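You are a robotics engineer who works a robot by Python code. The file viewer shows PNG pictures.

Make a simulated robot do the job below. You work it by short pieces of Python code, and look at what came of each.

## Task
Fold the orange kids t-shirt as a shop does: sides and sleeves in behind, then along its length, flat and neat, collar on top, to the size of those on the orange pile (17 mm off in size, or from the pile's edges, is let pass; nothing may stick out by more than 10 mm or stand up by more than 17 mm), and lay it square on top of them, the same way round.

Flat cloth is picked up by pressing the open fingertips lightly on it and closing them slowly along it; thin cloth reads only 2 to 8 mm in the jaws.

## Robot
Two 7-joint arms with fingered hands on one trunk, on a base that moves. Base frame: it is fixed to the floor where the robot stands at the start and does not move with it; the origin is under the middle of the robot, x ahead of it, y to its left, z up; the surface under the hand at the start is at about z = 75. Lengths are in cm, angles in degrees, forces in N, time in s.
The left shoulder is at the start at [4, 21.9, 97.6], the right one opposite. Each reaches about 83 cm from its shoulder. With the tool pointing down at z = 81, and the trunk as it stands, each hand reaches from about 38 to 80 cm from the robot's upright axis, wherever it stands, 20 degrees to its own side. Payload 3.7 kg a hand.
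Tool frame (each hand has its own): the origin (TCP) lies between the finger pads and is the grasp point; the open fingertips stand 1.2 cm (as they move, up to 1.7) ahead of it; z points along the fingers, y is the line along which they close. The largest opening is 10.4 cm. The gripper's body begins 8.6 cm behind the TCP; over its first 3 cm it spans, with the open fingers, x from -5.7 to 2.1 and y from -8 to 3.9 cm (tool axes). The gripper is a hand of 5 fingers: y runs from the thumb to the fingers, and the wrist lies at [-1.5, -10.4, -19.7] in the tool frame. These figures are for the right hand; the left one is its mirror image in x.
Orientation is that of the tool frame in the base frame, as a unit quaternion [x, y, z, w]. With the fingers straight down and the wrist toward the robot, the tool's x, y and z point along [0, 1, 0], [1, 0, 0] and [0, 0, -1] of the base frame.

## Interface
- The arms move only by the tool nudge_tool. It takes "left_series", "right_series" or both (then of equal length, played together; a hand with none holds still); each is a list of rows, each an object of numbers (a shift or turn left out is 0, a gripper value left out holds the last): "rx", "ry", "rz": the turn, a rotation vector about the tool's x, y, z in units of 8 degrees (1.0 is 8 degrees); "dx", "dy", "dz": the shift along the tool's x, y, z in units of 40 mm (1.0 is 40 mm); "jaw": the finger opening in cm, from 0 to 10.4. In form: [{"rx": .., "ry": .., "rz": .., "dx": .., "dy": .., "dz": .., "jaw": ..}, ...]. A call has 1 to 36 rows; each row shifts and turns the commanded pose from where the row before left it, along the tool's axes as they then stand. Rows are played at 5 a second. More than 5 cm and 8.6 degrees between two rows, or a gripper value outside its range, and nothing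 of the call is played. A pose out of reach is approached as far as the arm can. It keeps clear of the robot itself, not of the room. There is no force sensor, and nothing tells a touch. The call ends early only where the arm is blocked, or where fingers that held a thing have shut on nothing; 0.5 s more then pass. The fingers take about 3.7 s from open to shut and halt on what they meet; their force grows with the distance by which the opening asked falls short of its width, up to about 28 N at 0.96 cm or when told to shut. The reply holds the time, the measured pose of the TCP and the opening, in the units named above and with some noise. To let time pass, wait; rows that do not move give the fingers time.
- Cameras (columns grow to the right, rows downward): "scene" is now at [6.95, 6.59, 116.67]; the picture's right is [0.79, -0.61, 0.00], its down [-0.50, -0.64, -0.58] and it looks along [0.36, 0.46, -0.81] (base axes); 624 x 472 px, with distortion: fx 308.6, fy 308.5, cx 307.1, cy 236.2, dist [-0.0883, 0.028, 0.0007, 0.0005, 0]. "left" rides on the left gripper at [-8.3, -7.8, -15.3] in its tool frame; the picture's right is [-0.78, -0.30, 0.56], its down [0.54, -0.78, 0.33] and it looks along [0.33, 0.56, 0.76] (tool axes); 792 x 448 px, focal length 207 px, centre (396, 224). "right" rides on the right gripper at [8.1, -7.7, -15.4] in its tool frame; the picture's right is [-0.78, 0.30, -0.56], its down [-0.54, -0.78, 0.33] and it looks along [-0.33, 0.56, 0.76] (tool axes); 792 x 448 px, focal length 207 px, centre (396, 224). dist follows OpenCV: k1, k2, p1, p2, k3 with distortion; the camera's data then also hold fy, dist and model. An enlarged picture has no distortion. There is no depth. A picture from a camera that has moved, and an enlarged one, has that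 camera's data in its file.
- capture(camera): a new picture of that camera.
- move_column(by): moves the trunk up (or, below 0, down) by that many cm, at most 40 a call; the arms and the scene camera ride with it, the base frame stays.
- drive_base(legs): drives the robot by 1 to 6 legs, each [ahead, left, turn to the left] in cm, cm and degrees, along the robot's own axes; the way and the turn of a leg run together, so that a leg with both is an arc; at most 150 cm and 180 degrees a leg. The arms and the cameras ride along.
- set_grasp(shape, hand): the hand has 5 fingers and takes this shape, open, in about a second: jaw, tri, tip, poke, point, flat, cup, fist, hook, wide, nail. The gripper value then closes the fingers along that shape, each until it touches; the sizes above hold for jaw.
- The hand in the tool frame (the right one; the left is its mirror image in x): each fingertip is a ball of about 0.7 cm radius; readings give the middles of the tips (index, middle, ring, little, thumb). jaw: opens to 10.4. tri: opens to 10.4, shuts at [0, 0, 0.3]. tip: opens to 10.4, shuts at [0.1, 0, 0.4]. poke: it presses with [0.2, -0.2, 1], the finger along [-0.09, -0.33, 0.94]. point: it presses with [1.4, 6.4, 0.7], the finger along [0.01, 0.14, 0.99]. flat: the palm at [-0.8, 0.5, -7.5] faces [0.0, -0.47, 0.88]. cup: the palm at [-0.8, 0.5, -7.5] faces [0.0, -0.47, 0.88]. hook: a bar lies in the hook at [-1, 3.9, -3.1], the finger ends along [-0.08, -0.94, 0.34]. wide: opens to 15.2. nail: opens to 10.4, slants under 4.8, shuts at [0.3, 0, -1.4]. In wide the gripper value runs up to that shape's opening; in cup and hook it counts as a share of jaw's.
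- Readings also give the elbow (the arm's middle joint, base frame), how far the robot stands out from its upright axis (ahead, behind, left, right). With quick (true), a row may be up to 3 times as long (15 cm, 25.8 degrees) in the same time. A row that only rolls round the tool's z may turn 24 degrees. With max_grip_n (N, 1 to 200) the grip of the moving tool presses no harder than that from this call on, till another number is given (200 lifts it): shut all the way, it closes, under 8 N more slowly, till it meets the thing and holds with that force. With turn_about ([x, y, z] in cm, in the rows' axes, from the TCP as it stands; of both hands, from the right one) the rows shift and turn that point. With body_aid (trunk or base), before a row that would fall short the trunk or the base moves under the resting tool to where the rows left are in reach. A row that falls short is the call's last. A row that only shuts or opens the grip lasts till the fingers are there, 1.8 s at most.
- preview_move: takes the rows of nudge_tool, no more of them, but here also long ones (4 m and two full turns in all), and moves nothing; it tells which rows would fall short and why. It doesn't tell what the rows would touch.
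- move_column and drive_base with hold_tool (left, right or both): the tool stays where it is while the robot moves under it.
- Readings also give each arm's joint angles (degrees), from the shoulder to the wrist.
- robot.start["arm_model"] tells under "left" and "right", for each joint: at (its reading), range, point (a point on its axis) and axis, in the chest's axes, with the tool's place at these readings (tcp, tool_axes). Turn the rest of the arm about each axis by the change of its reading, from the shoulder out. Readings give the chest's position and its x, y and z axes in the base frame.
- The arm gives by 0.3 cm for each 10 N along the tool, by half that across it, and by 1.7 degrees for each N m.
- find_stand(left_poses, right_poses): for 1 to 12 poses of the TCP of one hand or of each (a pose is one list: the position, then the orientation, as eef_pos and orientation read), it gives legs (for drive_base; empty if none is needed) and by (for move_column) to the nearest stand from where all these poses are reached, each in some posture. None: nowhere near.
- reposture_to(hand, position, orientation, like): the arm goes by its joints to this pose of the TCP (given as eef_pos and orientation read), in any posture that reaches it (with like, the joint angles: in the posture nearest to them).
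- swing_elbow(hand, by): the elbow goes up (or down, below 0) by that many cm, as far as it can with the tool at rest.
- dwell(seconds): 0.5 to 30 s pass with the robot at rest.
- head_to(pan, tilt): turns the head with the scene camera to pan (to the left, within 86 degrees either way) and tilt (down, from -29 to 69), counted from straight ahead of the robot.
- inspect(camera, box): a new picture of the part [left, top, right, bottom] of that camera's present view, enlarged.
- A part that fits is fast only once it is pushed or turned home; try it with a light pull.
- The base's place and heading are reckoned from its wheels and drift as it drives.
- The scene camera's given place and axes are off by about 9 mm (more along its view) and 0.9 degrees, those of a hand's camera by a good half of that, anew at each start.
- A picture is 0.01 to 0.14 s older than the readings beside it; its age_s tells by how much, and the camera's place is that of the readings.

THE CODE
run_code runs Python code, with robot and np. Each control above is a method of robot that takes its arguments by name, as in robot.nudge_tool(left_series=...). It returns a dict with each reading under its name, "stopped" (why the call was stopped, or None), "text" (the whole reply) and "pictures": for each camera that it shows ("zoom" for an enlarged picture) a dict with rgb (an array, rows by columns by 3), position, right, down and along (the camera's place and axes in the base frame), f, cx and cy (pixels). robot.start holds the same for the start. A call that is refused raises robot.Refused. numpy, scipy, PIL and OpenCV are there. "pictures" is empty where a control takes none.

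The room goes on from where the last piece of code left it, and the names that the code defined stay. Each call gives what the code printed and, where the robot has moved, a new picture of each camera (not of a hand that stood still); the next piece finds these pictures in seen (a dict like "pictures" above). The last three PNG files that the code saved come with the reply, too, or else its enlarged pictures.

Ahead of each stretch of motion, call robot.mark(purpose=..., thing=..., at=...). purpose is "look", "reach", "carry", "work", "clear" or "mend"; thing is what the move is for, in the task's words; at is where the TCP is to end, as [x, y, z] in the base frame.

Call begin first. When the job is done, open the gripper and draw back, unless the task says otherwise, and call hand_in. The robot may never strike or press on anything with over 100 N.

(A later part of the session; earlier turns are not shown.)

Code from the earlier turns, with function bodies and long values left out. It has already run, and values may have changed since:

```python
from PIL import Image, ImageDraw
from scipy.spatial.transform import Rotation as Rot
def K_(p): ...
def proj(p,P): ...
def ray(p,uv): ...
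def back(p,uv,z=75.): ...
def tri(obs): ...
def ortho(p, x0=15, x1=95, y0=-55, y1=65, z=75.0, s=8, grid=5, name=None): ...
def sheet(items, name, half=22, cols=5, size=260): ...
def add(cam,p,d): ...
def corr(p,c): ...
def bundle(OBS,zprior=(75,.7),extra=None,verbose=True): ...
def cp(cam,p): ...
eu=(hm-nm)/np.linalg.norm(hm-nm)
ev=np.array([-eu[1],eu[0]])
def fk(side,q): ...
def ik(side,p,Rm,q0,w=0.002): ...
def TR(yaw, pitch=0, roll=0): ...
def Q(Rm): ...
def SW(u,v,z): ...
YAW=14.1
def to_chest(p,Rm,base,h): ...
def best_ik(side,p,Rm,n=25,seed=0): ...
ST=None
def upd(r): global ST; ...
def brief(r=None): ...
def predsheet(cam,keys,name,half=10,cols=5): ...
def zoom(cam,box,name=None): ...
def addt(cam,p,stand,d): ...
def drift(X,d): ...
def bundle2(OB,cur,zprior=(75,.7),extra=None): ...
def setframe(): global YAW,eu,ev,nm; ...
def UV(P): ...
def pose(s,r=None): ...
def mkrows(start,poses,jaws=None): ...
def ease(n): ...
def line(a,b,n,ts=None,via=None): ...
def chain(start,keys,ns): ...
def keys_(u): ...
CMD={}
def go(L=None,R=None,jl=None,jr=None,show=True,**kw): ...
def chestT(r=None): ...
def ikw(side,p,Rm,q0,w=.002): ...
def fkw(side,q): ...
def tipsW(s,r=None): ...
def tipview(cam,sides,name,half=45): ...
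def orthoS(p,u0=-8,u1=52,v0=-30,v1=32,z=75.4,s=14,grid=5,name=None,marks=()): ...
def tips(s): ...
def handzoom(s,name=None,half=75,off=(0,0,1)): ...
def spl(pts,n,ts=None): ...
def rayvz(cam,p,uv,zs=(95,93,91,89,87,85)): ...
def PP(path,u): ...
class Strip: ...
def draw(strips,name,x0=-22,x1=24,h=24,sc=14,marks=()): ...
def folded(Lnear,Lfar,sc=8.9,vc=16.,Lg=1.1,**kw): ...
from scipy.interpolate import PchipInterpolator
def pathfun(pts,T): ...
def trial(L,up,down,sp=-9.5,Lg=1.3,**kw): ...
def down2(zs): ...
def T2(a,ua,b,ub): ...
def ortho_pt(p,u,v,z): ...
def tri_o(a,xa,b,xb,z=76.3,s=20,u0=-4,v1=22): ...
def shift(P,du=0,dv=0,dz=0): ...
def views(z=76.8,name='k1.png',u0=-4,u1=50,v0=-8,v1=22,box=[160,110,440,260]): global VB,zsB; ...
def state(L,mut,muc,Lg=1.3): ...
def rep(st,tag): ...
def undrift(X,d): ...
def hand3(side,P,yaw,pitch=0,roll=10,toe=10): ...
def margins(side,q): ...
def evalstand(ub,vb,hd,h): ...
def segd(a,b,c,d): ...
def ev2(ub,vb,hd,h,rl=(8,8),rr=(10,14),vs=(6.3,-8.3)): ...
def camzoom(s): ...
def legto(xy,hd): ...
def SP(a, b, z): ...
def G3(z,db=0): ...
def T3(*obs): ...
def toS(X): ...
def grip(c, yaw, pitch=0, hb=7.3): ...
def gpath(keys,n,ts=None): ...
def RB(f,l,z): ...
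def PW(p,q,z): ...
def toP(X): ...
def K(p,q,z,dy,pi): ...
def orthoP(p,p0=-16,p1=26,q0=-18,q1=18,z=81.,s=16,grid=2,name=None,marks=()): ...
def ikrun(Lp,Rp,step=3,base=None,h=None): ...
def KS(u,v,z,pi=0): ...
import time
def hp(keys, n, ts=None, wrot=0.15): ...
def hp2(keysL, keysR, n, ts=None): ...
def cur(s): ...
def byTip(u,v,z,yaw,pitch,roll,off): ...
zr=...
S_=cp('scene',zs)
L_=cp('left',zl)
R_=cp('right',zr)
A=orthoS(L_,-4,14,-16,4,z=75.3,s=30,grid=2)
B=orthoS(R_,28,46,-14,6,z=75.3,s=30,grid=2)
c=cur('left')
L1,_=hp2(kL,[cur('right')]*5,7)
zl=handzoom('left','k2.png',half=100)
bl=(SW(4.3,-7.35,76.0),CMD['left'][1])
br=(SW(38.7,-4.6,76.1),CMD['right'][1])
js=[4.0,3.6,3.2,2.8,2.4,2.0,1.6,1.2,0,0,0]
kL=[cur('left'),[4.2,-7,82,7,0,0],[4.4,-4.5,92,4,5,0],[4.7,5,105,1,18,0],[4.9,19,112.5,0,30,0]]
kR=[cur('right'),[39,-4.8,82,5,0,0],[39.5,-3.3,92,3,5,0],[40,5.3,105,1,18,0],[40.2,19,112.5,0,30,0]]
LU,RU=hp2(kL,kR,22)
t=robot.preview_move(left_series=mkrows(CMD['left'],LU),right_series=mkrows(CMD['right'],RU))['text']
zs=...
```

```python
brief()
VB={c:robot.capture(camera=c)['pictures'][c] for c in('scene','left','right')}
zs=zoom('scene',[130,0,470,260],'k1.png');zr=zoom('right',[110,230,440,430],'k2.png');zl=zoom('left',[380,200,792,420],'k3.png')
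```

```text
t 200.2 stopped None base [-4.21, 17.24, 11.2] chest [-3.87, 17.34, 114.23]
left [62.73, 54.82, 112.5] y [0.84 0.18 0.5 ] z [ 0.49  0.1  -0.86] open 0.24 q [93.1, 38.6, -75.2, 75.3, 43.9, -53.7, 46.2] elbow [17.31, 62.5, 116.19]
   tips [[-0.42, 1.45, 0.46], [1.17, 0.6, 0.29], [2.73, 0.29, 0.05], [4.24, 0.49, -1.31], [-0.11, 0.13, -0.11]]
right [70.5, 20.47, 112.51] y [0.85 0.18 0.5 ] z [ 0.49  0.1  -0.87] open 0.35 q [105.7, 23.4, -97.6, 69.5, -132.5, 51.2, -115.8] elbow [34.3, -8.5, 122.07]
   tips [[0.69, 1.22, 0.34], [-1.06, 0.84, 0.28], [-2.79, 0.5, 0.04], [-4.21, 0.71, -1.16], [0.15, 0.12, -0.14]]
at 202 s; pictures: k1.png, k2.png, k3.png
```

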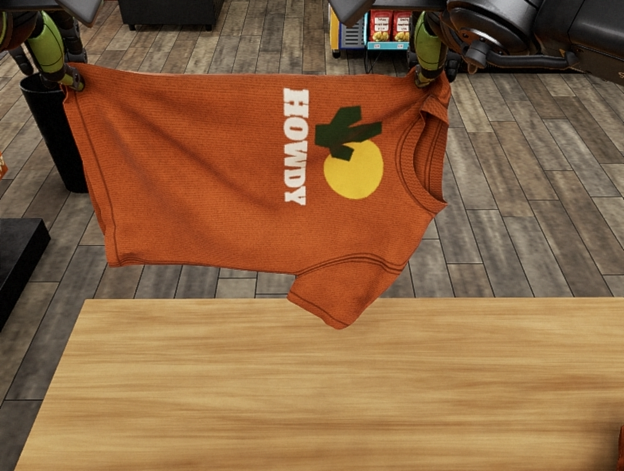

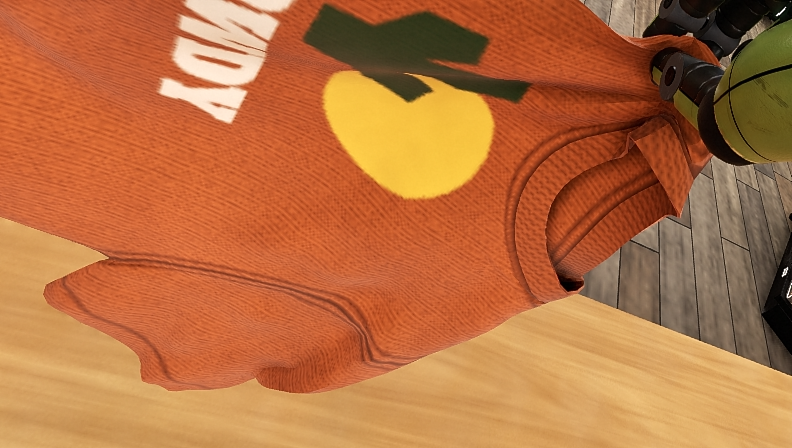

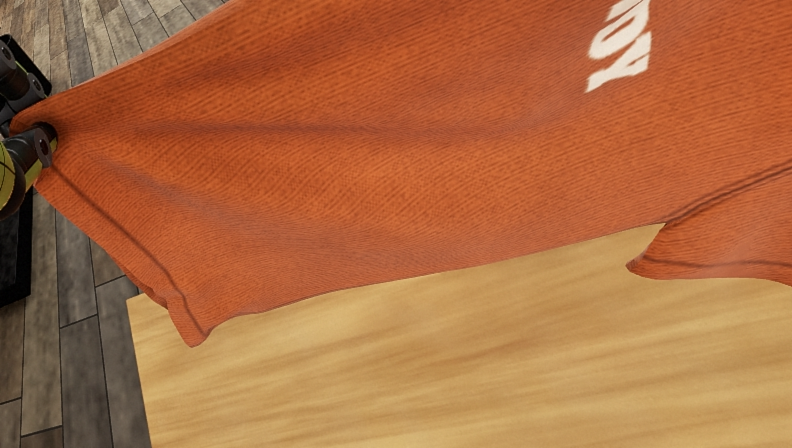

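```python
S_,R_,L_=cp('scene',zs),cp('right',zr),cp('left',zl)
print('cuff low',T2(S_,(288,296),R_,(44,293)),T2(S_,(288,296),L_,(627,265)))
print('armpit',T2(S_,(296,274),R_,(108,258)),T2(S_,(296,274),L_,(665,223)))
print('tip',T2(S_,(338,329),R_,(170,390)))
print('neck low',T2(S_,(447,205),R_,(583,285)))
print('armhole',T2(S_,(403,271),R_,(405,365)))
print('hem',T2(S_,(109,267),L_,(192,347)))
print('H',T2(S_,(284,88),cp('right',VB['right']),(209,165)),'Y',T2(S_,(285,203),R_,(158,95)))
```

```text
cuff low (array([25.06, 17.29, 87.18]), np.float64(4.0)) (array([25.08, 17.9 , 86.55]), np.float64(2.1))
armpit (array([26.38, 17.83, 90.31]), np.float64(1.5)) (array([26.38, 17.6 , 90.4 ]), np.float64(1.6))
tip (array([31.78, 16.57, 81.72]), np.float64(9.3))
neck low (array([44.87, 17.97, 99.65]), np.float64(3.4))
armhole (array([40.11, 16.2 , 91.63]), np.float64(7.4))
hem (array([ 1.7 , 18.65, 91.18]), np.float64(0.4))
H (array([ 26.07,  17.59, 112.46]), np.float64(0.4)) Y (array([25.33, 19.37, 99.48]), np.float64(2.5))
at 202 s; pictures: none, as the robot has not moved
```

```python
ks=[(17.6,107.5,30),(9,101,28),(-1,92.5,25),(-10,83.7,22),(-17,77.4,18)]
kL=[cur('left')]+[[4.9,v,z,0,p,0] for v,z,p in ks];kR=[cur('right')]+[[40.2,v,z,0,p,0] for v,z,p in ks]
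LD,RD=hp2(kL,kR,26)
t=robot.preview_move(left_series=mkrows(CMD['left'],LD),right_series=mkrows(CMD['right'],RD))['text'];print(t[:200])
ikrun(LD,RD,step=6)
print([UV(r[0])[1:].round(0).tolist() for r in RD])
if t.startswith('every row'):
    robot.mark(purpose='work',thing='orange kids t-shirt (lay it face-down, first side folded)',at=list(RD[-1][0]))
    go(L=LD[:18],R=RD[:18],jl=[0]*18,jr=[0]*18,show=False)
    zs=zoom('scene',[150,130,450,355],'k1.png')
```

```text
right hand would fall short: row 18, 20, 22, 25 (row 18: joint 3, 5 at its end (1 is at the shoulder); short by 2.4 cm and 0.0 degrees; another posture of the arm reaches the last pose; with body_aid 
[ 85.  46. -76.  89.  35. -53.  57.] [ 100.   29. -100.   83. -145.   55. -103.] 0.01 arms 35.3 cams 18.9
[ 73.  59. -78. 117.  22. -61.  73.] [  94.   39. -103.  112. -157.   69.  -88.] 0.01 arms 35.3 cams 18.9
[ 57.  67. -85. 132.   1. -66.  88.] [ 112.   19. -147.  127. -164.   75.  -39.] 0.59 arms 35.3 cams 18.9
[ 44.  68. -93. 135. -16. -69.  98.] [  98.   13. -147.  131. -164.   89.  -34.] 2.42 arms 35.3 cams 18.9
[ 41.  68. -94. 135. -18. -69.  99.] [  95.   12. -147.  131. -164.   91.  -33.] 2.68 arms 35.2 cams 18.9
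[[19.0, 112.0], [19.0, 110.0], [18.0, 109.0], [18.0, 108.0], [17.0, 106.0], [16.0, 105.0], [14.0, 104.0], [12.0, 103.0], [9.0, 101.0], [8.0, 100.0], [6.0, 98.0], [4.0, 97.0], [2.0, 95.0], [-0.0, 93.0], [-2.0, 91.0], [-4.0, 90.0], [-6.0, 88.0], [-7.0, 86.0], [-9.0, 85.0], [-11.0, 83.0], [-12.0, 82.0], [-13.0, 81.0], [-15.0, 80.0], [-16.0, 79.0], [-16.0, 78.0], [-17.0, 77.0]]
at 202 s; pictures: scene
```

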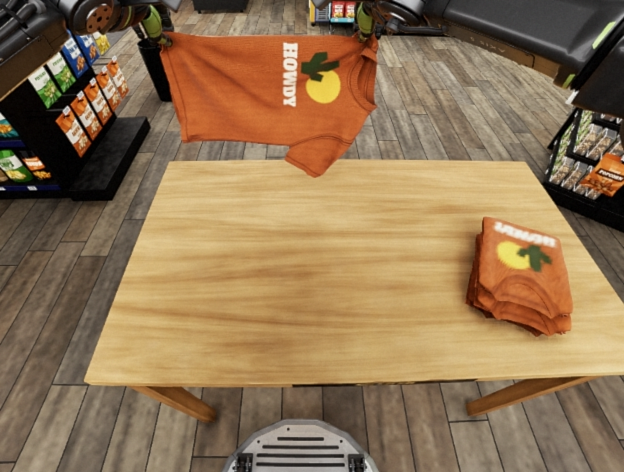

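```python
for vf,pe,yw,ro in [(-17,8,0,0),(-17,4,0,0),(-16,10,10,0),(-16,12,0,-10),(-16,12,-10,0),(-16,12,0,10),(-16,15,10,-10),(-15,15,15,-15)]:
    ks=[(17.6,107.5,29,0),(9,101,26,.1),(-1,92.5,19,.4),(-1+.55*(vf+1),83.9,pe+3,.8),(vf,77.4,pe,1)]
    kR=[cur('right')]+[[40.2,v,z,yw*f,p,ro*f] for v,z,p,f in ks];kL=[cur('left')]+[[4.9,v,z,0,p,0] for v,z,p,f in ks]
    LD,RD=hp2(kL,kR,26)
    t=robot.preview_move(left_series=mkrows(CMD['left'],LD),right_series=mkrows(CMD['right'],RD))['text'];print((vf,pe,yw,ro),t[:130].replace('\n',' '))
    ikrun(LD[:],RD[:],step=13)
```

```text
(-17, 8, 0, 0) right hand would fall short: row 26 (row 26: joint 3, 5 at its end (1 is at the shoulder); short by 0.9 cm and 0.0 degrees; anothe
[ 74.  60. -80. 118.  27. -63.  72.] [  94.   39. -104.  114. -152.   70.  -89.] 0.0 arms 35.3 cams 18.9
[ 49.  68. -93. 135.   1. -68.  91.] [  98.   20. -147.  131. -164.   77.  -39.] 0.36 arms 35.3 cams 18.9
(-17, 4, 0, 0) every row is in reach left fingertips at the last pose, as now bent (base frame): [[29.1, 46.7, 76.9], [28.0, 48.0, 77.1], [27.4, 
[ 74.  60. -80. 118.  27. -63.  72.] [  94.   39. -104.  114. -152.   70.  -89.] 0.0 arms 35.3 cams 18.9
[ 52.  67. -92. 134.   9. -67.  88.] [  81.   38. -123.  130. -164.   79.  -67.] 0.05 arms 35.3 cams 18.9
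(-16, 10, 10, 0) right hand would fall short: row 21, 22, 23, 24, 25, 26 (row 21: joint 5 at its end (1 is at the shoulder); short by 2.2 cm and 1.
[ 74.  60. -80. 118.  28. -63.  71.] [  94.   41. -104.  113. -152.   66.  -91.] 0.0 arms 35.3 cams 19.6
[ 48.  67. -93. 134.  -1. -67.  92.] [ 102.   20. -147.  129. -164.   69.  -47.] 2.97 arms 35.3 cams 20.8
(-16, 12, 0, -10) every row is in reach left fingertips at the last pose, as now bent (base frame): [[30.1, 47.0, 77.2], [29.0, 48.2, 77.2], [28.3, 
[ 74.  60. -80. 118.  28. -63.  71.] [  95.   38. -104.  113. -151.   72.  -91.] 0.0 arms 35.3 cams 18.3
[ 47.  67. -93. 134.  -5. -67.  94.] [  88.   23. -135.  128. -164.   91.  -57.] 0.0 arms 35.2 cams 16.8
(-16, 12, -10, 0) every row is in reach left fingertips at the last pose, as now bent (base frame): [[30.1, 47.0, 77.2], [29.0, 48.2, 77.2], [28.3, 
[ 74.  60. -80. 118.  28. -63.  71.] [  94.   38. -104.  113. -151.   73.  -87.] 0.0 arms 35.3 cams 18.3
[ 47.  67. -93. 134.  -5. -67.  94.] [  87.   25. -135.  128. -164.   91.  -45.] 0.01 arms 35.3 cams 17.3
(-16, 12, 0, 10) right hand would fall short: row 19, 20, 21, 22, 23, 24, 26 (row 19: joint 5 at its end (1 is at the shoulder); short by 2.1 cm an
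[ 74.  60. -80. 118.  28. -63.  71.] [  93.   41. -103.  113. -152.   68.  -88.] 0.0 arms 35.3 cams 19.5
[ 47.  67. -93. 134.  -5. -67.  94.] [ 101.   19. -147.  130. -164.   74.  -32.] 3.95 arms 35.3 cams 21.4
(-16, 15, 10, -10) right hand would fall short: row 20, 22, 25 (row 20: joint 3, 5 at its end (1 is at the shoulder); short by 2.2 cm and 1.0 degrees
[ 74.  60. -80. 117.  29. -64.  71.] [  95.   39. -105.  113. -150.   68.  -93.] 0.0 arms 35.3 cams 19.0
[ 45.  67. -93. 134. -11. -68.  96.] [  98.   13. -147.  129. -164.   84.  -49.] 2.27 arms 35.2 cams 19.0
(-15, 15, 15, -15) right hand would fall short: row 19, 20, 22, 25 (row 19: joint 3, 5 at its end (1 is at the shoulder); short by 1.2 cm and 1.0 deg
[ 75.  59. -79. 117.  29. -64.  70.] [  96.   39. -105.  112. -150.   67.  -95.] 0.0 arms 35.3 cams 19.0
[ 46.  67. -93. 132.  -9. -67.  96.] [  98.   12. -147.  128. -164.   82.  -56.] 2.53 arms 35.2 cams 19.4
at 202 s; pictures: scene
```

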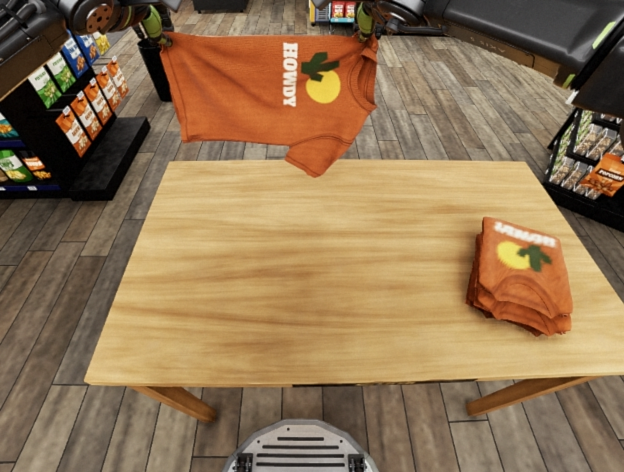

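```python
vf,pe,yw,ro=-16,13,-1,-11
ks=[(17.8,107.5,29,0),(9.3,101,26,.1),(-.6,92.5,19,.45),(-9.3,83.9,pe+2,.85),(vf,77.5,pe,1)]
kR=[cur('right')]+[[40.2,v,z,yw*f,p,ro*f] for v,z,p,f in ks];kL=[cur('left')]+[[4.9,v,z,0,p+5*f,0] for v,z,p,f in ks]
LD,RD=hp2(kL,kR,26)
t=robot.preview_move(left_series=mkrows(CMD['left'],LD),right_series=mkrows(CMD['right'],RD))['text'];print(t[:200])
if t.startswith('every row'):
    robot.mark(purpose='work',thing='orange kids t-shirt (lay it face-down, first side folded)',at=list(RD[-1][0]))
    go(L=LD[:19],R=RD[:19],jl=[0]*19,jr=[0]*19,show=False)
    zs=zoom('scene',[150,130,450,355],'k1.png')
```

```text
every row is in reach
left fingertips at the last pose, as now bent (base frame): [[30.1, 47.0, 77.4], [29.0, 48.3, 77.4], [28.4, 49.7, 77.5], [27.8, 51.3, 78.8], [28.7, 47.0, 77.6]]
right fingertips 
right uvz [40.13 -8.43 84.86] err [-0.1   0.05  0.02] [ 0.03 -0.23  0.05] open 0.35
left uvz [ 4.89 -8.4  84.86] err [-0.06  0.    0.02] [-0.17 -0.14  0.17] open 0.24
at 206 s; pictures: scene, right, left, k1.png
```

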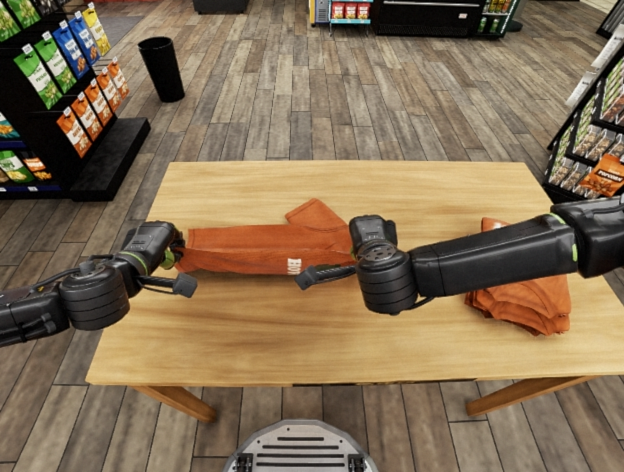

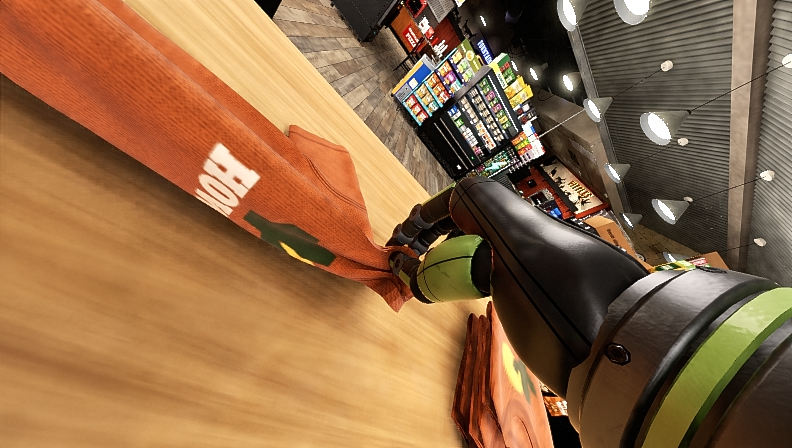

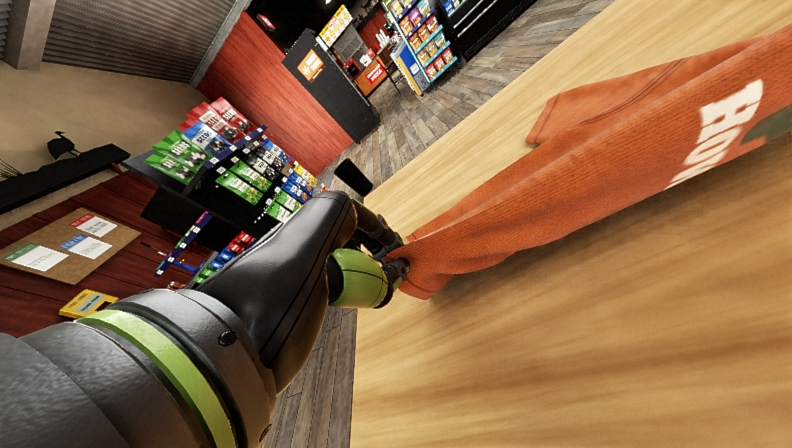

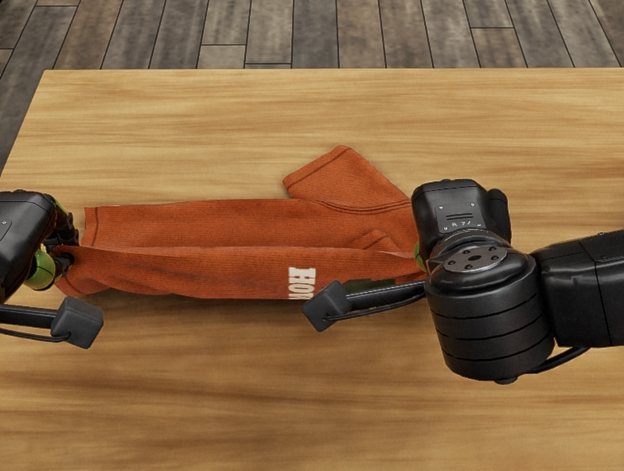

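```python
go(L=LD[19:],R=RD[19:],jl=[0]*7,jr=[0]*7,show=False)
zs=zoom('scene',[150,160,450,385],'k2.png')
orthoS(cp('scene',zs),-6,52,-24,24,z=75.5,s=18,grid=5,name='k1.png');
```

```text
right uvz [ 40.09 -16.07  77.42] err [-0.09  0.09 -0.08] [ 0.25 -0.03 -0.14] open 0.35
left uvz [  4.9  -16.03  77.46] err [-0.03 -0.01 -0.04] [ 0.15 -0.07  0.12] open 0.24
at 208 s; pictures: scene, right, left, k2.png, k1.png
```

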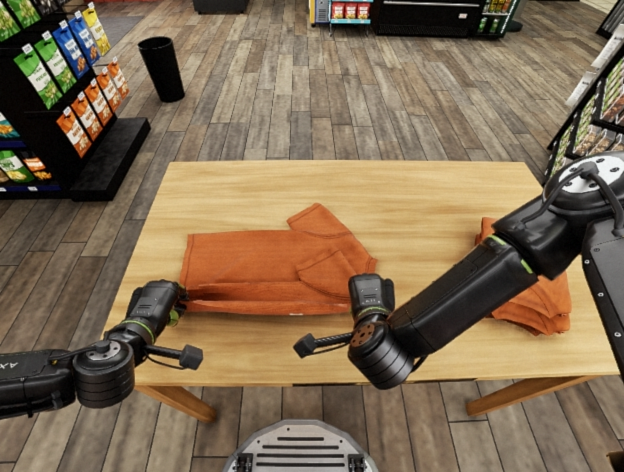

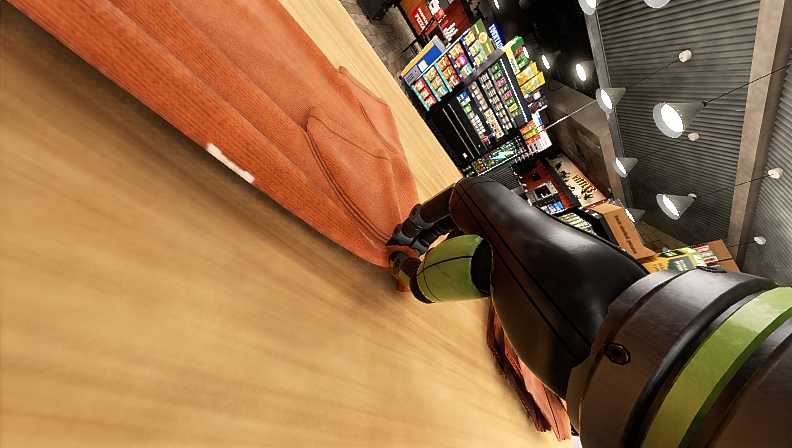

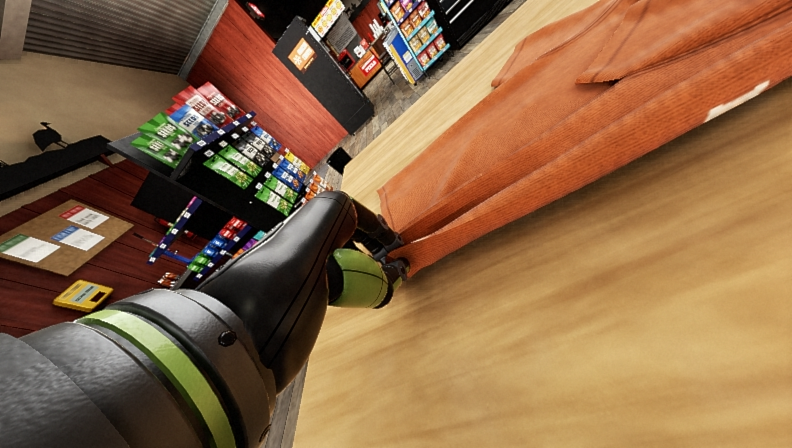

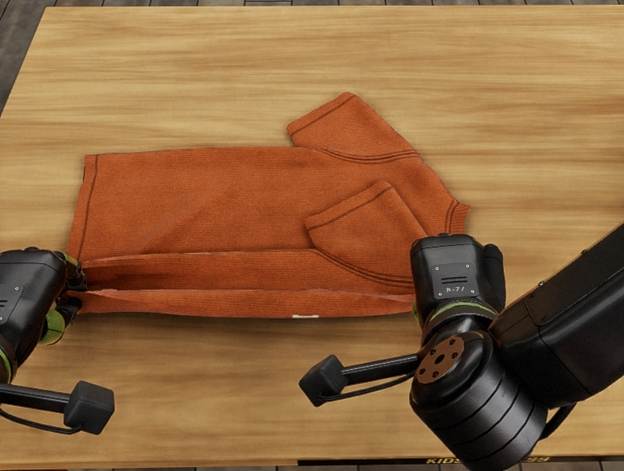

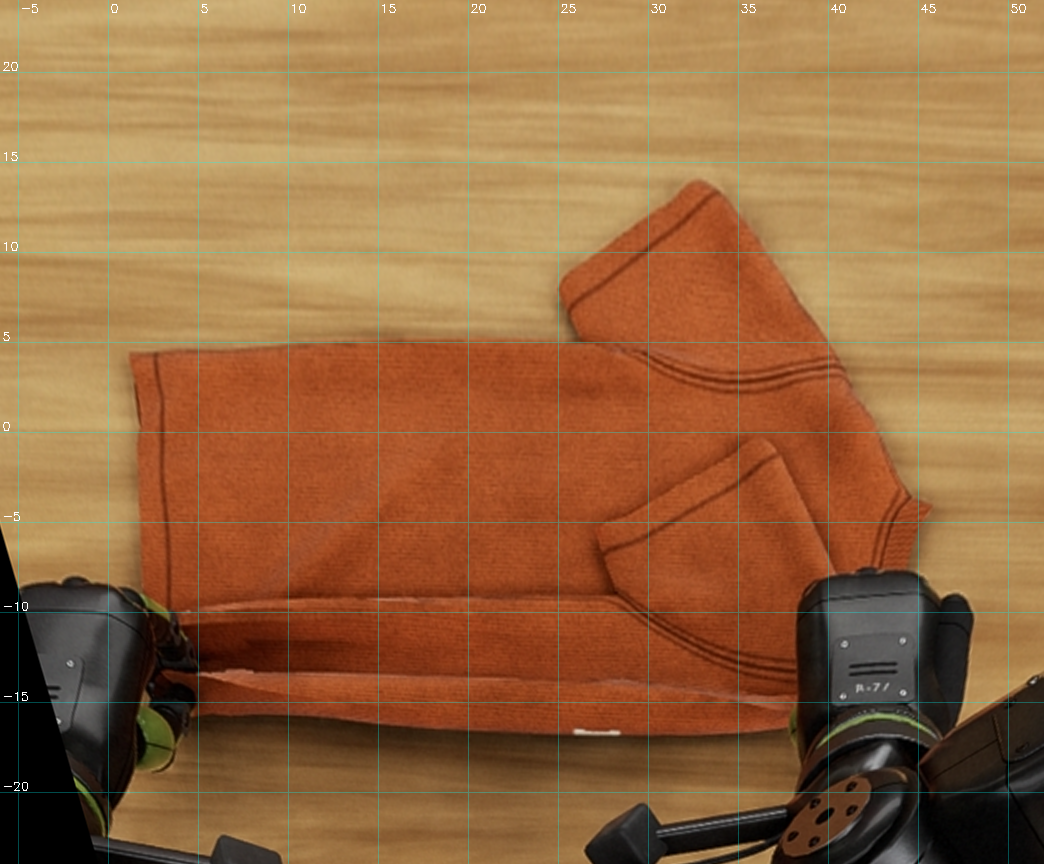

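```python
zr=zoom('right',[170,40,450,300],'k1.png');zl=zoom('left',[370,0,792,290],'k2.png');zs2=zoom('scene',[255,225,385,325],'k3.png')
```

```text
at 209 s; pictures: k1.png, k2.png, k3.png
```

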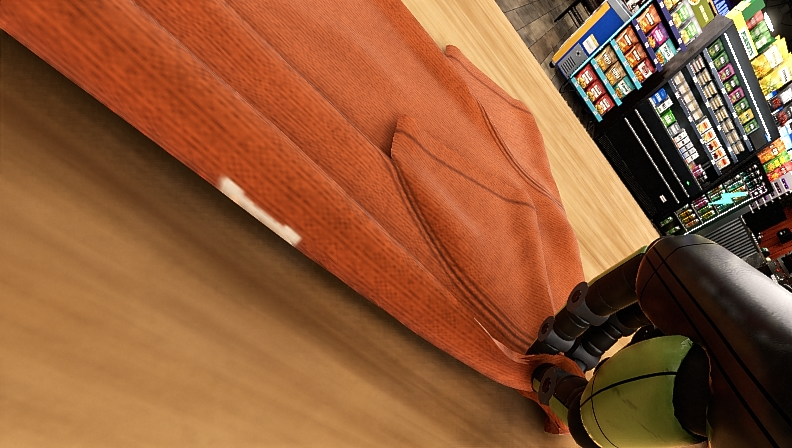

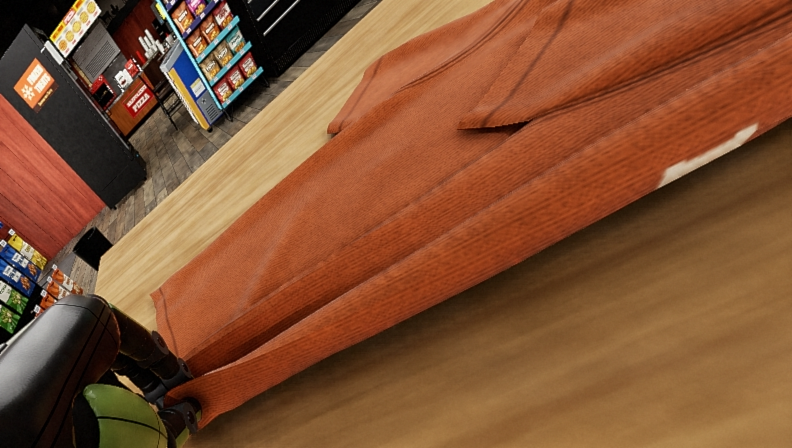

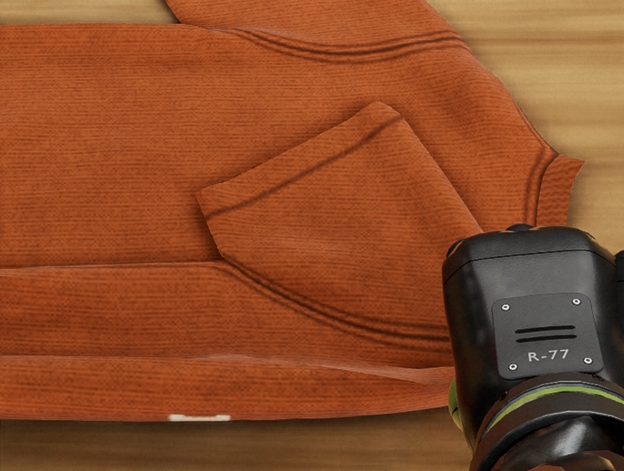

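```python
S_,R_,L_=cp('scene',zs2),cp('right',zr),cp('left',zl)
def T3(*obs):
    X,e=tri([(p,np.array(u,float)) for p,u in obs]);return UV(X).round(2),np.round(np.abs(e).max(),1)
print('H left',T3((S_,(169,414)),(R_,(225,177)),(L_,(666,168))))
print('H right',T3((S_,(230,415)),(R_,(301,237)),(L_,(757,124))))
print('armpit',T3((S_,(221,258)),(R_,(391,155)),(L_,(528,122))))
print('cuff low',T3((S_,(196,191)),(R_,(401,117)),(L_,(459,127))))
print('far cuff',T3((cp('scene',zs),(287,129)),(R_,(448,45)),(L_,(328,130))))
# silhouette lines: planes through camera, cut at u=22
def sil(p,pts,u=22):
    d=ray(p,np.array(pts,float));o=np.array(p['position']);n=np.cross(d[0],d[1]);n/=np.linalg.norm(n)
    N=np.array([n[:2]@eu,n[:2]@ev,n[2]]);O=UV(o)
    return [(round(float(O[1]-(N[0]*(u-O[0])+N[2]*(z-O[2]))/N[1]),1),z) for z in (75.1,76,77,78,79)]
print('scene ridge',sil(S_,[(0,356),(150,356)]),'\nscene outer',sil(S_,[(0,417),(150,420)]))
print('right ridge',sil(R_,[(115,5),(300,180)]),'\nright outer',sil(R_,[(0,28),(215,186)]))
print('left ridge',sil(L_,[(450,228),(640,115)]),'\nleft outer',sil(L_,[(450,300),(655,190)]))
print('flap edge s',sil(S_,[(0,267),(150,264)]),'\n r',sil(R_,[(222,2),(385,150)]),'\n l',sil(L_,[(350,240),(520,130)]))
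```

```text
H left (array([ 25.94, -17.33,  77.1 ]), np.float64(5.3))
H right (array([ 28.37, -17.3 ,  76.78]), np.float64(7.2))
armpit (array([28.22, -9.47, 76.16]), np.float64(3.7))
cuff low (array([27.21, -6.01, 76.18]), np.float64(5.0))
far cuff (array([25.24,  7.26, 75.96]), np.float64(1.9))
scene ridge [(-13.5, 75.1), (-14.0, 76), (-14.4, 77), (-14.9, 78), (-15.4, 79)] 
scene outer [(-16.4, 75.1), (-16.8, 76), (-17.3, 77), (-17.7, 78), (-18.1, 79)]
right ridge [(-12.7, 75.1), (-13.6, 76), (-14.5, 77), (-15.5, 78), (-16.5, 79)] 
right outer [(-16.0, 75.1), (-16.7, 76), (-17.5, 77), (-18.2, 78), (-19.0, 79)]
left ridge [(-12.3, 75.1), (-13.3, 76), (-14.3, 77), (-15.3, 78), (-16.4, 79)] 
left outer [(-16.5, 75.1), (-17.2, 76), (-18.0, 77), (-18.7, 78), (-19.5, 79)]
flap edge s [(-9.0, 75.1), (-9.5, 76), (-10.1, 77), (-10.6, 78), (-11.2, 79)] 
 r [(-7.8, 75.1), (-9.1, 76), (-10.6, 77), (-12.0, 78), (-13.5, 79)] 
 l [(-8.3, 75.1), (-9.5, 76), (-10.8, 77), (-12.1, 78), (-13.4, 79)]
at 209 s; pictures: none, as the robot has not moved
```

```python
def cur_state(Lb=16.6,Lf=16.6,Lg=1.5,**kw):
    S=np.arange(-Lb,Lf+.01,.4)
    ks=np.array([[-26,14,.2],[-16.6,4.6,.2],[3.5,-15.4,.2],[5.2,-17,.7],[6.7,-17.6,1.9],[8.1,-17.1,3.05],[9.5,-15.8,3.2],[11,-14.5,2.5],[13.5,-12.4,1.2],[16.6,-9.5,.55],[26,-.1,.55]])
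    X=PchipInterpolator(ks[:,0],ks[:,1:])(S)
    st=Strip(S,X,Lg=Lg,**kw);i=np.abs(S-9.5).argmin();p=st.x[i].copy()
    st.run(.5,lambda t:p,i);return st,i
def rep(st,tag=''):
    m=(st.S>0)&(st.S<14);a=st.x[m][:,0].argmin();c=np.interp(0,st.S,st.x[:,0])
    print(tag,'rim s %.1f rim-centre %.1f centre %.1f flap edge %.1f loft %.1f'%(st.S[m][a],st.x[m][a,0]-.18-c,c,np.interp(16.6,st.S,st.x[:,0])-c,st.x[:,1].max()))
t0=time.time()
ims=[]
for Lb,Lf in[(16.6,16.6),(24,24)]:
    st,i=cur_state(Lb,Lf,mut=.35,muc=.8);rep(st,'now');sn=[st.x.copy()]
    s0=st.copy().run(.6);rep(s0,' release');sn.append(s0.x.copy())
    for pts,T in[([(-18,2.2),(-20,1.2)],1.),([(-16.5,1.5),(-17,1.),(-20,1.)],1.2),([(-20,1.2)],.3)]:
        s1=st.copy();f=pathfun([s1.x[i]]+pts,T);s1.run(T+.3,f,i);sn.append(s1.x.copy());s1.run(.5);rep(s1,' %s'%pts)
    ims.append(draw(sn,None,x0=-24,x1=12,h=7,sc=30))
Image.fromarray(np.vstack(ims)).save('k1.png');print(time.time()-t0)
```

```text
now rim s 6.6 rim-centre -6.0 centre -12.1 flap edge 2.3 loft 3.2
 release rim s 7.0 rim-centre -6.8 centre -12.1 flap edge 2.3 loft 1.7
 [(-18, 2.2), (-20, 1.2)] rim s 8.6 rim-centre -8.5 centre -12.1 flap edge -0.9 loft 1.6
 [(-16.5, 1.5), (-17, 1.0), (-20, 1.0)] rim s 8.6 rim-centre -8.4 centre -12.1 flap edge -0.8 loft 1.6
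 [(-20, 1.2)] rim s 8.6 rim-centre -8.5 centre -12.1 flap edge -0.9 loft 1.6
now rim s 6.4 rim-centre -6.0 centre -12.0 flap edge 2.4 loft 3.2
 release rim s 7.2 rim-centre -6.8 centre -12.0 flap edge 2.4 loft 1.6
 [(-18, 2.2), (-20, 1.2)] rim s 8.8 rim-centre -8.6 centre -12.0 flap edge -1.1 loft 1.6
 [(-16.5, 1.5), (-17, 1.0), (-20, 1.0)] rim s 8.8 rim-centre -8.5 centre -12.0 flap edge -1.1 loft 1.6
 [(-20, 1.2)] rim s 8.8 rim-centre -8.6 centre -12.0 flap edge -1.1 loft 1.6
6.112297773361206
at 209 s; pictures: k1.png
```

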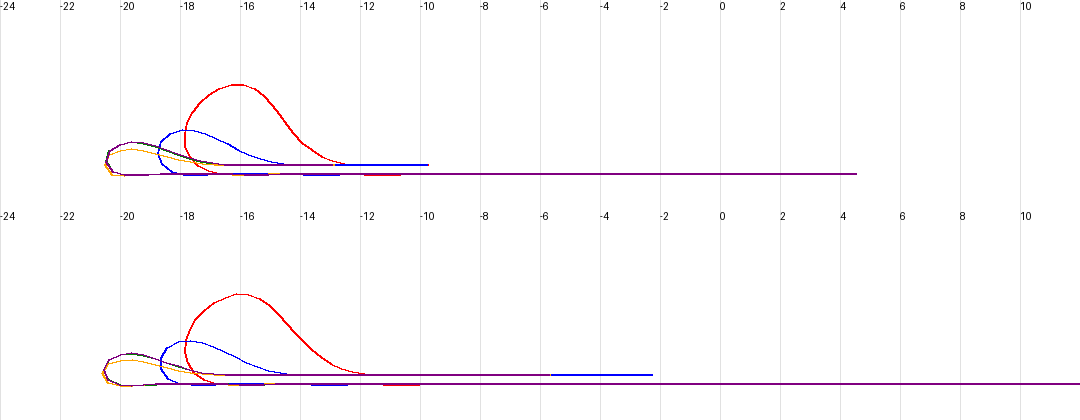

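```python
print(np.round(cur('left'),1),np.round(cur('right'),1));brief()
for pr,yw,ro,pl in[(13,-1,-11,18),(10,-2,-13,20),(8,-2,-12,20),(12,-4,-15,20)]:
    kL=[cur('left'),[4.8,-18,76.8,0,pl,0],[4.7,-20,76.55,0,pl,0]];kR=[cur('right'),[40.3,-18,76.8,yw,pr,ro],[40.4,-20,76.55,yw,pr,ro]]
    L1,R1=hp2(kL,kR,6)
    t=robot.preview_move(left_series=mkrows(CMD['left'],L1),right_series=mkrows(CMD['right'],R1))['text'];print((pr,yw,ro,pl),t[:460])
    ikrun(L1,R1,step=6)
```

```text
[  4.9 -16.   77.5   0.   18.    0. ] [ 40.2 -16.   77.5  -1.   13.  -11. ]
t 208.2 stopped None base [-4.21, 17.24, 11.2] chest [-4.15, 17.31, 114.38]
left [28.56, 47.02, 77.46] y [0.93 0.2  0.31] z [ 0.3   0.07 -0.95] open 0.24 q [43.1, 66.3, -93.7, 133.4, -16.5, -69.2, 98.1] elbow [-0.4, 69.1, 103.71]
   tips [[-0.42, 1.45, 0.46], [1.17, 0.6, 0.29], [2.73, 0.29, 0.05], [4.24, 0.49, -1.31], [-0.11, 0.13, -0.11]]
right [36.43, 12.72, 77.42] y [0.95 0.22 0.22] z [ 0.26 -0.14 -0.96] open 0.35 q [86.9, 22.0, -135.8, 127.3, -163.8, 92.4, -56.0] elbow [35.21, -8.11, 111.39]
   tips [[0.74, 1.31, 0.42], [-1.06, 0.84, 0.28], [-2.79, 0.5, 0.04], [-4.21, 0.71, -1.16], [0.17, 0.23, -0.16]]
(13, -1, -11, 18) every row is in reach
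left fingertips at the last pose, as now bent (base frame): [[26.2, 46.2, 76.5], [25.1, 47.5, 76.5], [24.4, 49.0, 76.6], [23.9, 50.6, 77.9], [24.8, 46.2, 76.7]]
right fingertips at the last pose, as now bent (base frame): [[33.8, 12.5, 76.3], [33.7, 10.7, 76.6], [33.6, 9.0, 77.1], [33.7, 7.9, 78.6], [32.7, 11.9, 76.6]]
[ 38.  68. -97. 136. -25. -71. 102.] [  86.   17. -142.  131. -164.   98.  -47.] 0.0 arms 35.3 cams 16.9
(10, -2, -13, 20) every row is in reach
left fingertips at the last pose, as now bent (base frame): [[26.2, 46.2, 76.5], [25.1, 47.5, 76.5], [24.4, 49.0, 76.5], [23.8, 50.5, 77.8], [24.8, 46.2, 76.7]]
right fingertips at the last pose, as now bent (base frame): [[33.8, 12.5, 76.2], [33.7, 10.7, 76.6], [33.5, 9.0, 77.2], [33.7, 7.9, 78.7], [32.7, 11.9, 76.6]]
[ 37.  68. -97. 136. -29. -72. 103.] [  84.   20. -136.  130. -161.   99.  -54.] 0.0 arms 34.4 cams 16.4
(8, -2, -12, 20) every row is in reach
left fingertips at the last pose, as now bent (base frame): [[26.2, 46.3, 76.5], [25.1, 47.6, 76.5], [24.4, 49.0, 76.5], [23.8, 50.6, 77.8], [24.7, 46.3, 76.7]]
right fingertips at the last pose, as now bent (base frame): [[33.8, 12.5, 76.1], [33.7, 10.7, 76.6], [33.6, 9.0, 77.2], [33.8, 7.9, 78.6], [32.7, 11.8, 76.6]]
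[ 37.  68. -97. 136. -29. -72. 103.] [  85.   21. -135.  130. -159.   96.  -55.] 0.0 arms 34.8 cams 16.6
(12, -4, -15, 20) every row is in reach
left fingertips at the last pose, as now bent (base frame): [[26.2, 46.3, 76.5], [25.1, 47.6, 76.5], [24.4, 49.0, 76.5], [23.8, 50.6, 77.8], [24.7, 46.3, 76.7]]
right fingertips at the last pose, as now bent (base frame): [[33.8, 12.4, 76.2], [33.7, 10.7, 76.7], [33.4, 9.0, 77.3], [33.5, 8.0, 78.9], [32.7, 11.9, 76.6]]
[ 37.  68. -97. 136. -29. -72. 103.] [  82.   17. -135.  129. -160.  103.  -53.] 0.0 arms 33.4 cams 15.7
at 209 s; pictures: scene
```

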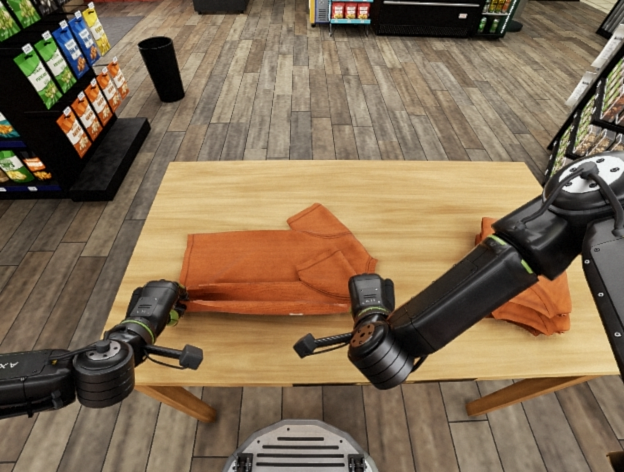

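```python
kL=[cur('left'),[4.8,-18,76.65,0,20,0],[4.7,-20,76.25,0,22,0]];kR=[cur('right'),[40.3,-18,76.75,-1,13,-11],[40.4,-20,76.4,-1,13,-12]]
L1,R1=hp2(kL,kR,6)
t=robot.preview_move(left_series=mkrows(CMD['left'],L1),right_series=mkrows(CMD['right'],R1))['text'];print(t[:100])
if t.startswith('every row'):
    go(L=L1,R=R1,jl=[0]*6,jr=[0]*6,show=False)
    zs=zoom('scene',[150,160,450,385])
    orthoS(cp('scene',zs),-6,52,-26,20,z=75.8,s=18,grid=5,name='k1.png')
    zr=zoom('right',[170,40,450,300],'k2.png');zl=zoom('left',[370,0,792,290],'k3.png')
```

```text
every row is in reach
left fingertips at the last pose, as now bent (base frame): [[26.2, 46.2, 76.3
right uvz [ 40.26 -19.99  76.54] err [-0.03  0.14  0.14] [ 0.17 -0.03 -0.08] open 0.35
left uvz [  4.75 -20.    76.3 ] err [ 0.01 -0.04  0.05] [-0.18  0.02 -0.03] open 0.24
at 210 s; pictures: scene, right, left, k1.png, k2.png, k3.png
```

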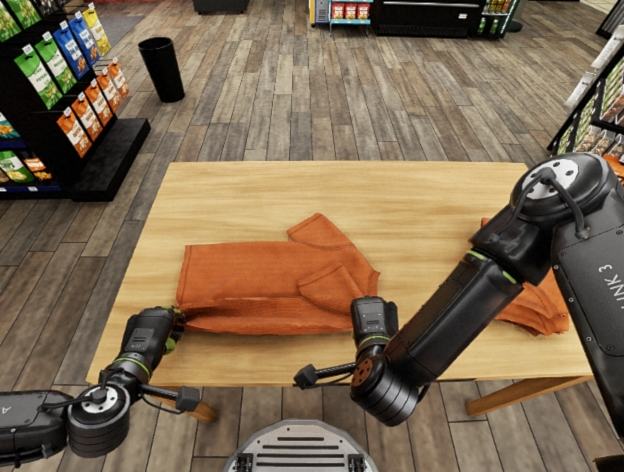

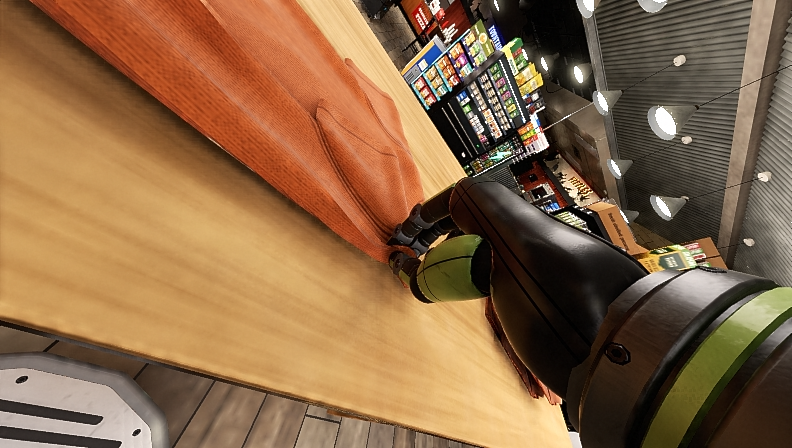

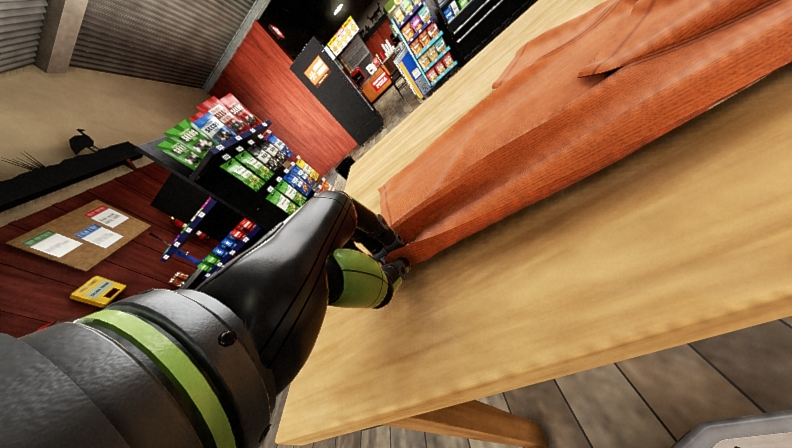

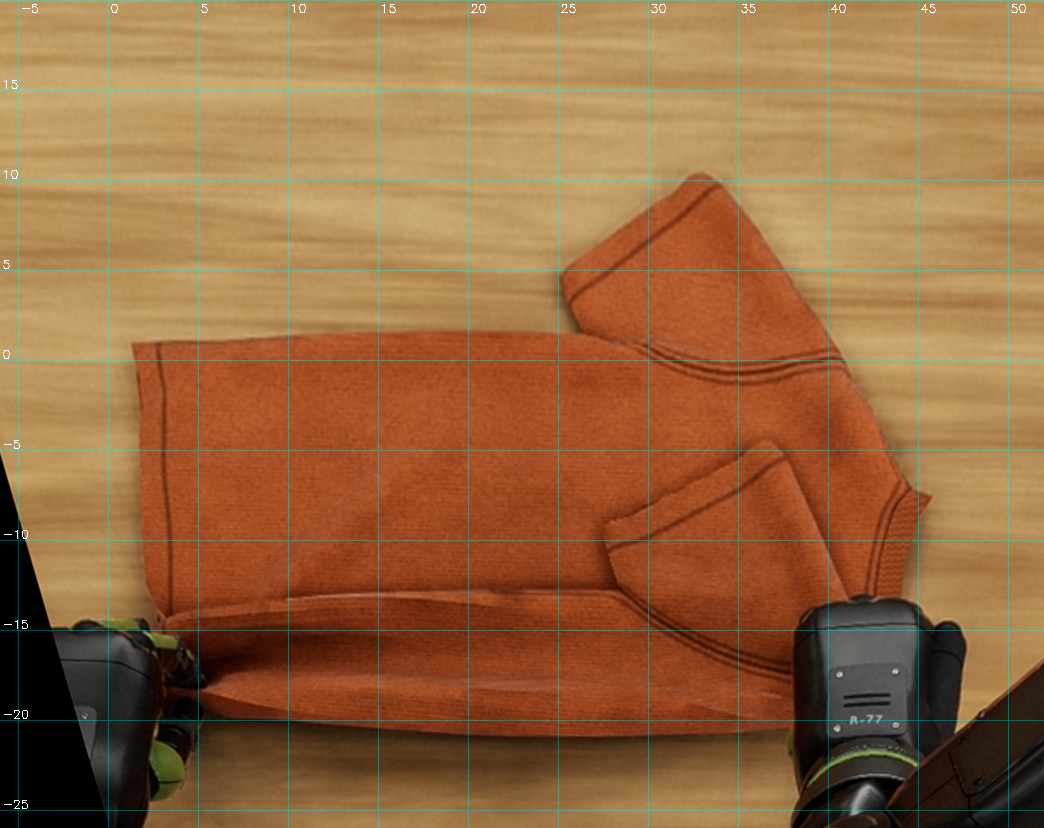

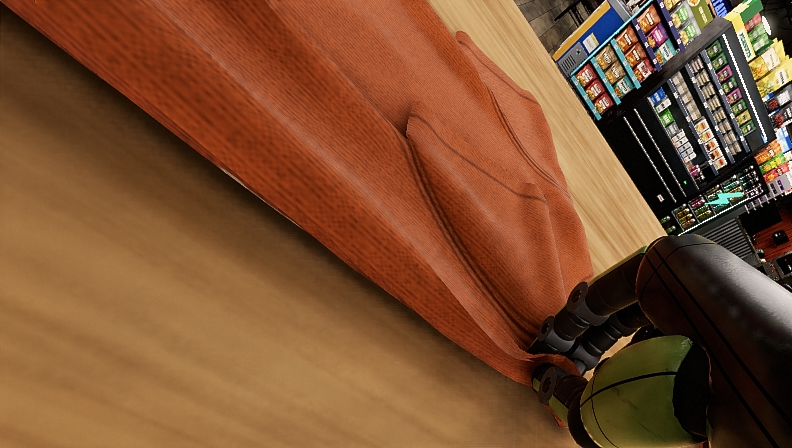

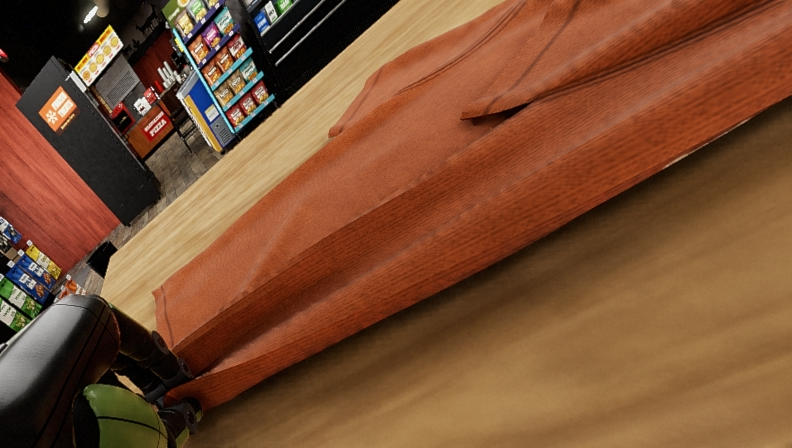

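```python
cl,cr=cur('left'),cur('right')
dv=[-.35,-.85,-1.35,-1.7];dz=[.2,.5,1.0,1.9];dp=[0,0,-2,-6]
L0=[(SW(cl[0],cl[1]+a,cl[2]+b),TR(YAW-1,cl[4]+1.5*c,0)) for a,b,c in zip(dv,dz,dp)]
R0_=[(SW(cr[0],cr[1]+a,cr[2]+b),TR(YAW-2,cr[4]+c,cr[5])) for a,b,c in zip(dv,dz,dp)]
kL=[[*UV(L0[-1][0]),0,cl[4]-9,0],[4.6,-21,82.5,0,-8,0],[4.5,-14,86,0,-6,0],[4.4,-2,85,1,0,0]]
kR=[[*UV(R0_[-1][0]),-1,cr[4]-6,cr[5]],[40.3,-20.5,82.8,-1,-3,-9],[38.5,-11,86.5,0,-2,-4],[34,6,85,0,0,0]]
L1,R1=hp2(kL,kR,13)
LL=L0+L1;RR=R0_+R1
t=robot.preview_move(left_series=mkrows(CMD['left'],LL),right_series=mkrows(CMD['right'],RR))['text'];print(t[:300])
js=[1.3,2.3,3.2,3.6]+[3.6]*13
if t.startswith('every row'):
    robot.mark(purpose='reach',thing='orange kids t-shirt (second side: hem corner and sleeve)',at=list(RR[-1][0]))
    go(L=LL,R=RR,jl=js,jr=js,show=False)
    zs=zoom('scene',[150,160,450,385],'k2.png')
    orthoS(cp('scene',zs),-6,52,-26,20,z=75.8,s=18,grid=5,name='k1.png')
```

```text
every row is in reach
left fingertips at the last pose, as now bent (base frame): [[43.6, 50.6, 84.5], [42.5, 51.9, 84.7], [41.8, 53.4, 84.9], [41.7, 55.0, 86.2], [42.3, 50.6, 85.1]]
right fingertips at the last pose, as now bent (base frame): [[57.6, 24.6, 84.6], [57.6, 22.8, 84.7], [57.6, 21.0, 85
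Traceback (most recent call last):
  File "code124", line 13, in <module>
    go(L=LL,R=RR,jl=js,jr=js,show=False)
    ~~^^^^^^^^^^^^^^^^^^^^^^^^^^^^^^^^^^
  File "code14", line 14, in go
    r=upd(robot.nudge_tool(**args,**kw))
          ~~~~~~~~~~~~~~~~^^^^^^^^^^^^^
Refused: row 6 steps farther than a row can; nothing moved
at 210 s; pictures: scene
```

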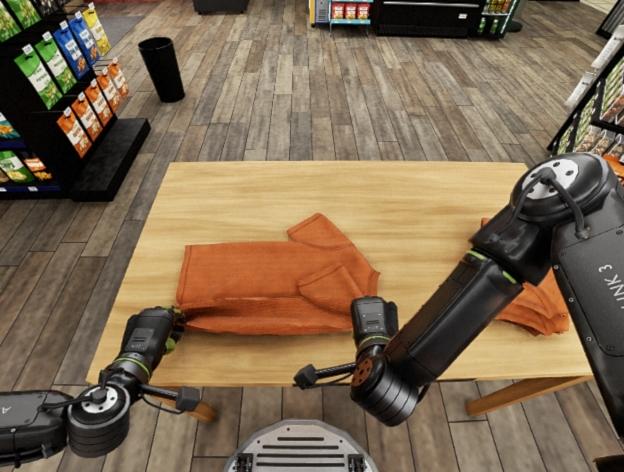

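```python
def mx(a,P):
    P=[a]+list(P);return round(max(np.linalg.norm(x[0]-y[0]) for x,y in zip(P,P[1:])),2),round(max(np.degrees(Rot.from_matrix(x[1].T@y[1]).magnitude()) for x,y in zip(P,P[1:])),2)
L1,R1=hp2(kL,kR,17)
LL=L0+L1;RR=R0_+R1;print(mx(CMD['left'],LL),mx(CMD['right'],RR))
js=[1.3,2.3,3.2,3.6]+[3.6]*17
go(L=LL,R=RR,jl=js,jr=js,show=False)
zs=zoom('scene',[150,160,450,385],'k2.png')
orthoS(cp('scene',zs),-6,52,-26,20,z=75.8,s=18,grid=5,name='k1.png');
```

```text
(np.float64(2.2), np.float64(6.84)) (np.float64(2.91), np.float64(4.0))
right uvz [33.93  5.91 84.98] err [-0.1   0.05 -0.02] [-0.07 -0.09  0.04] open 3.62
left uvz [ 4.42 -1.98 85.02] err [ 0.02 -0.01  0.02] [ 0.   -0.   -0.07] open 3.67
at 215 s; pictures: scene, right, left, k2.png, k1.png
```

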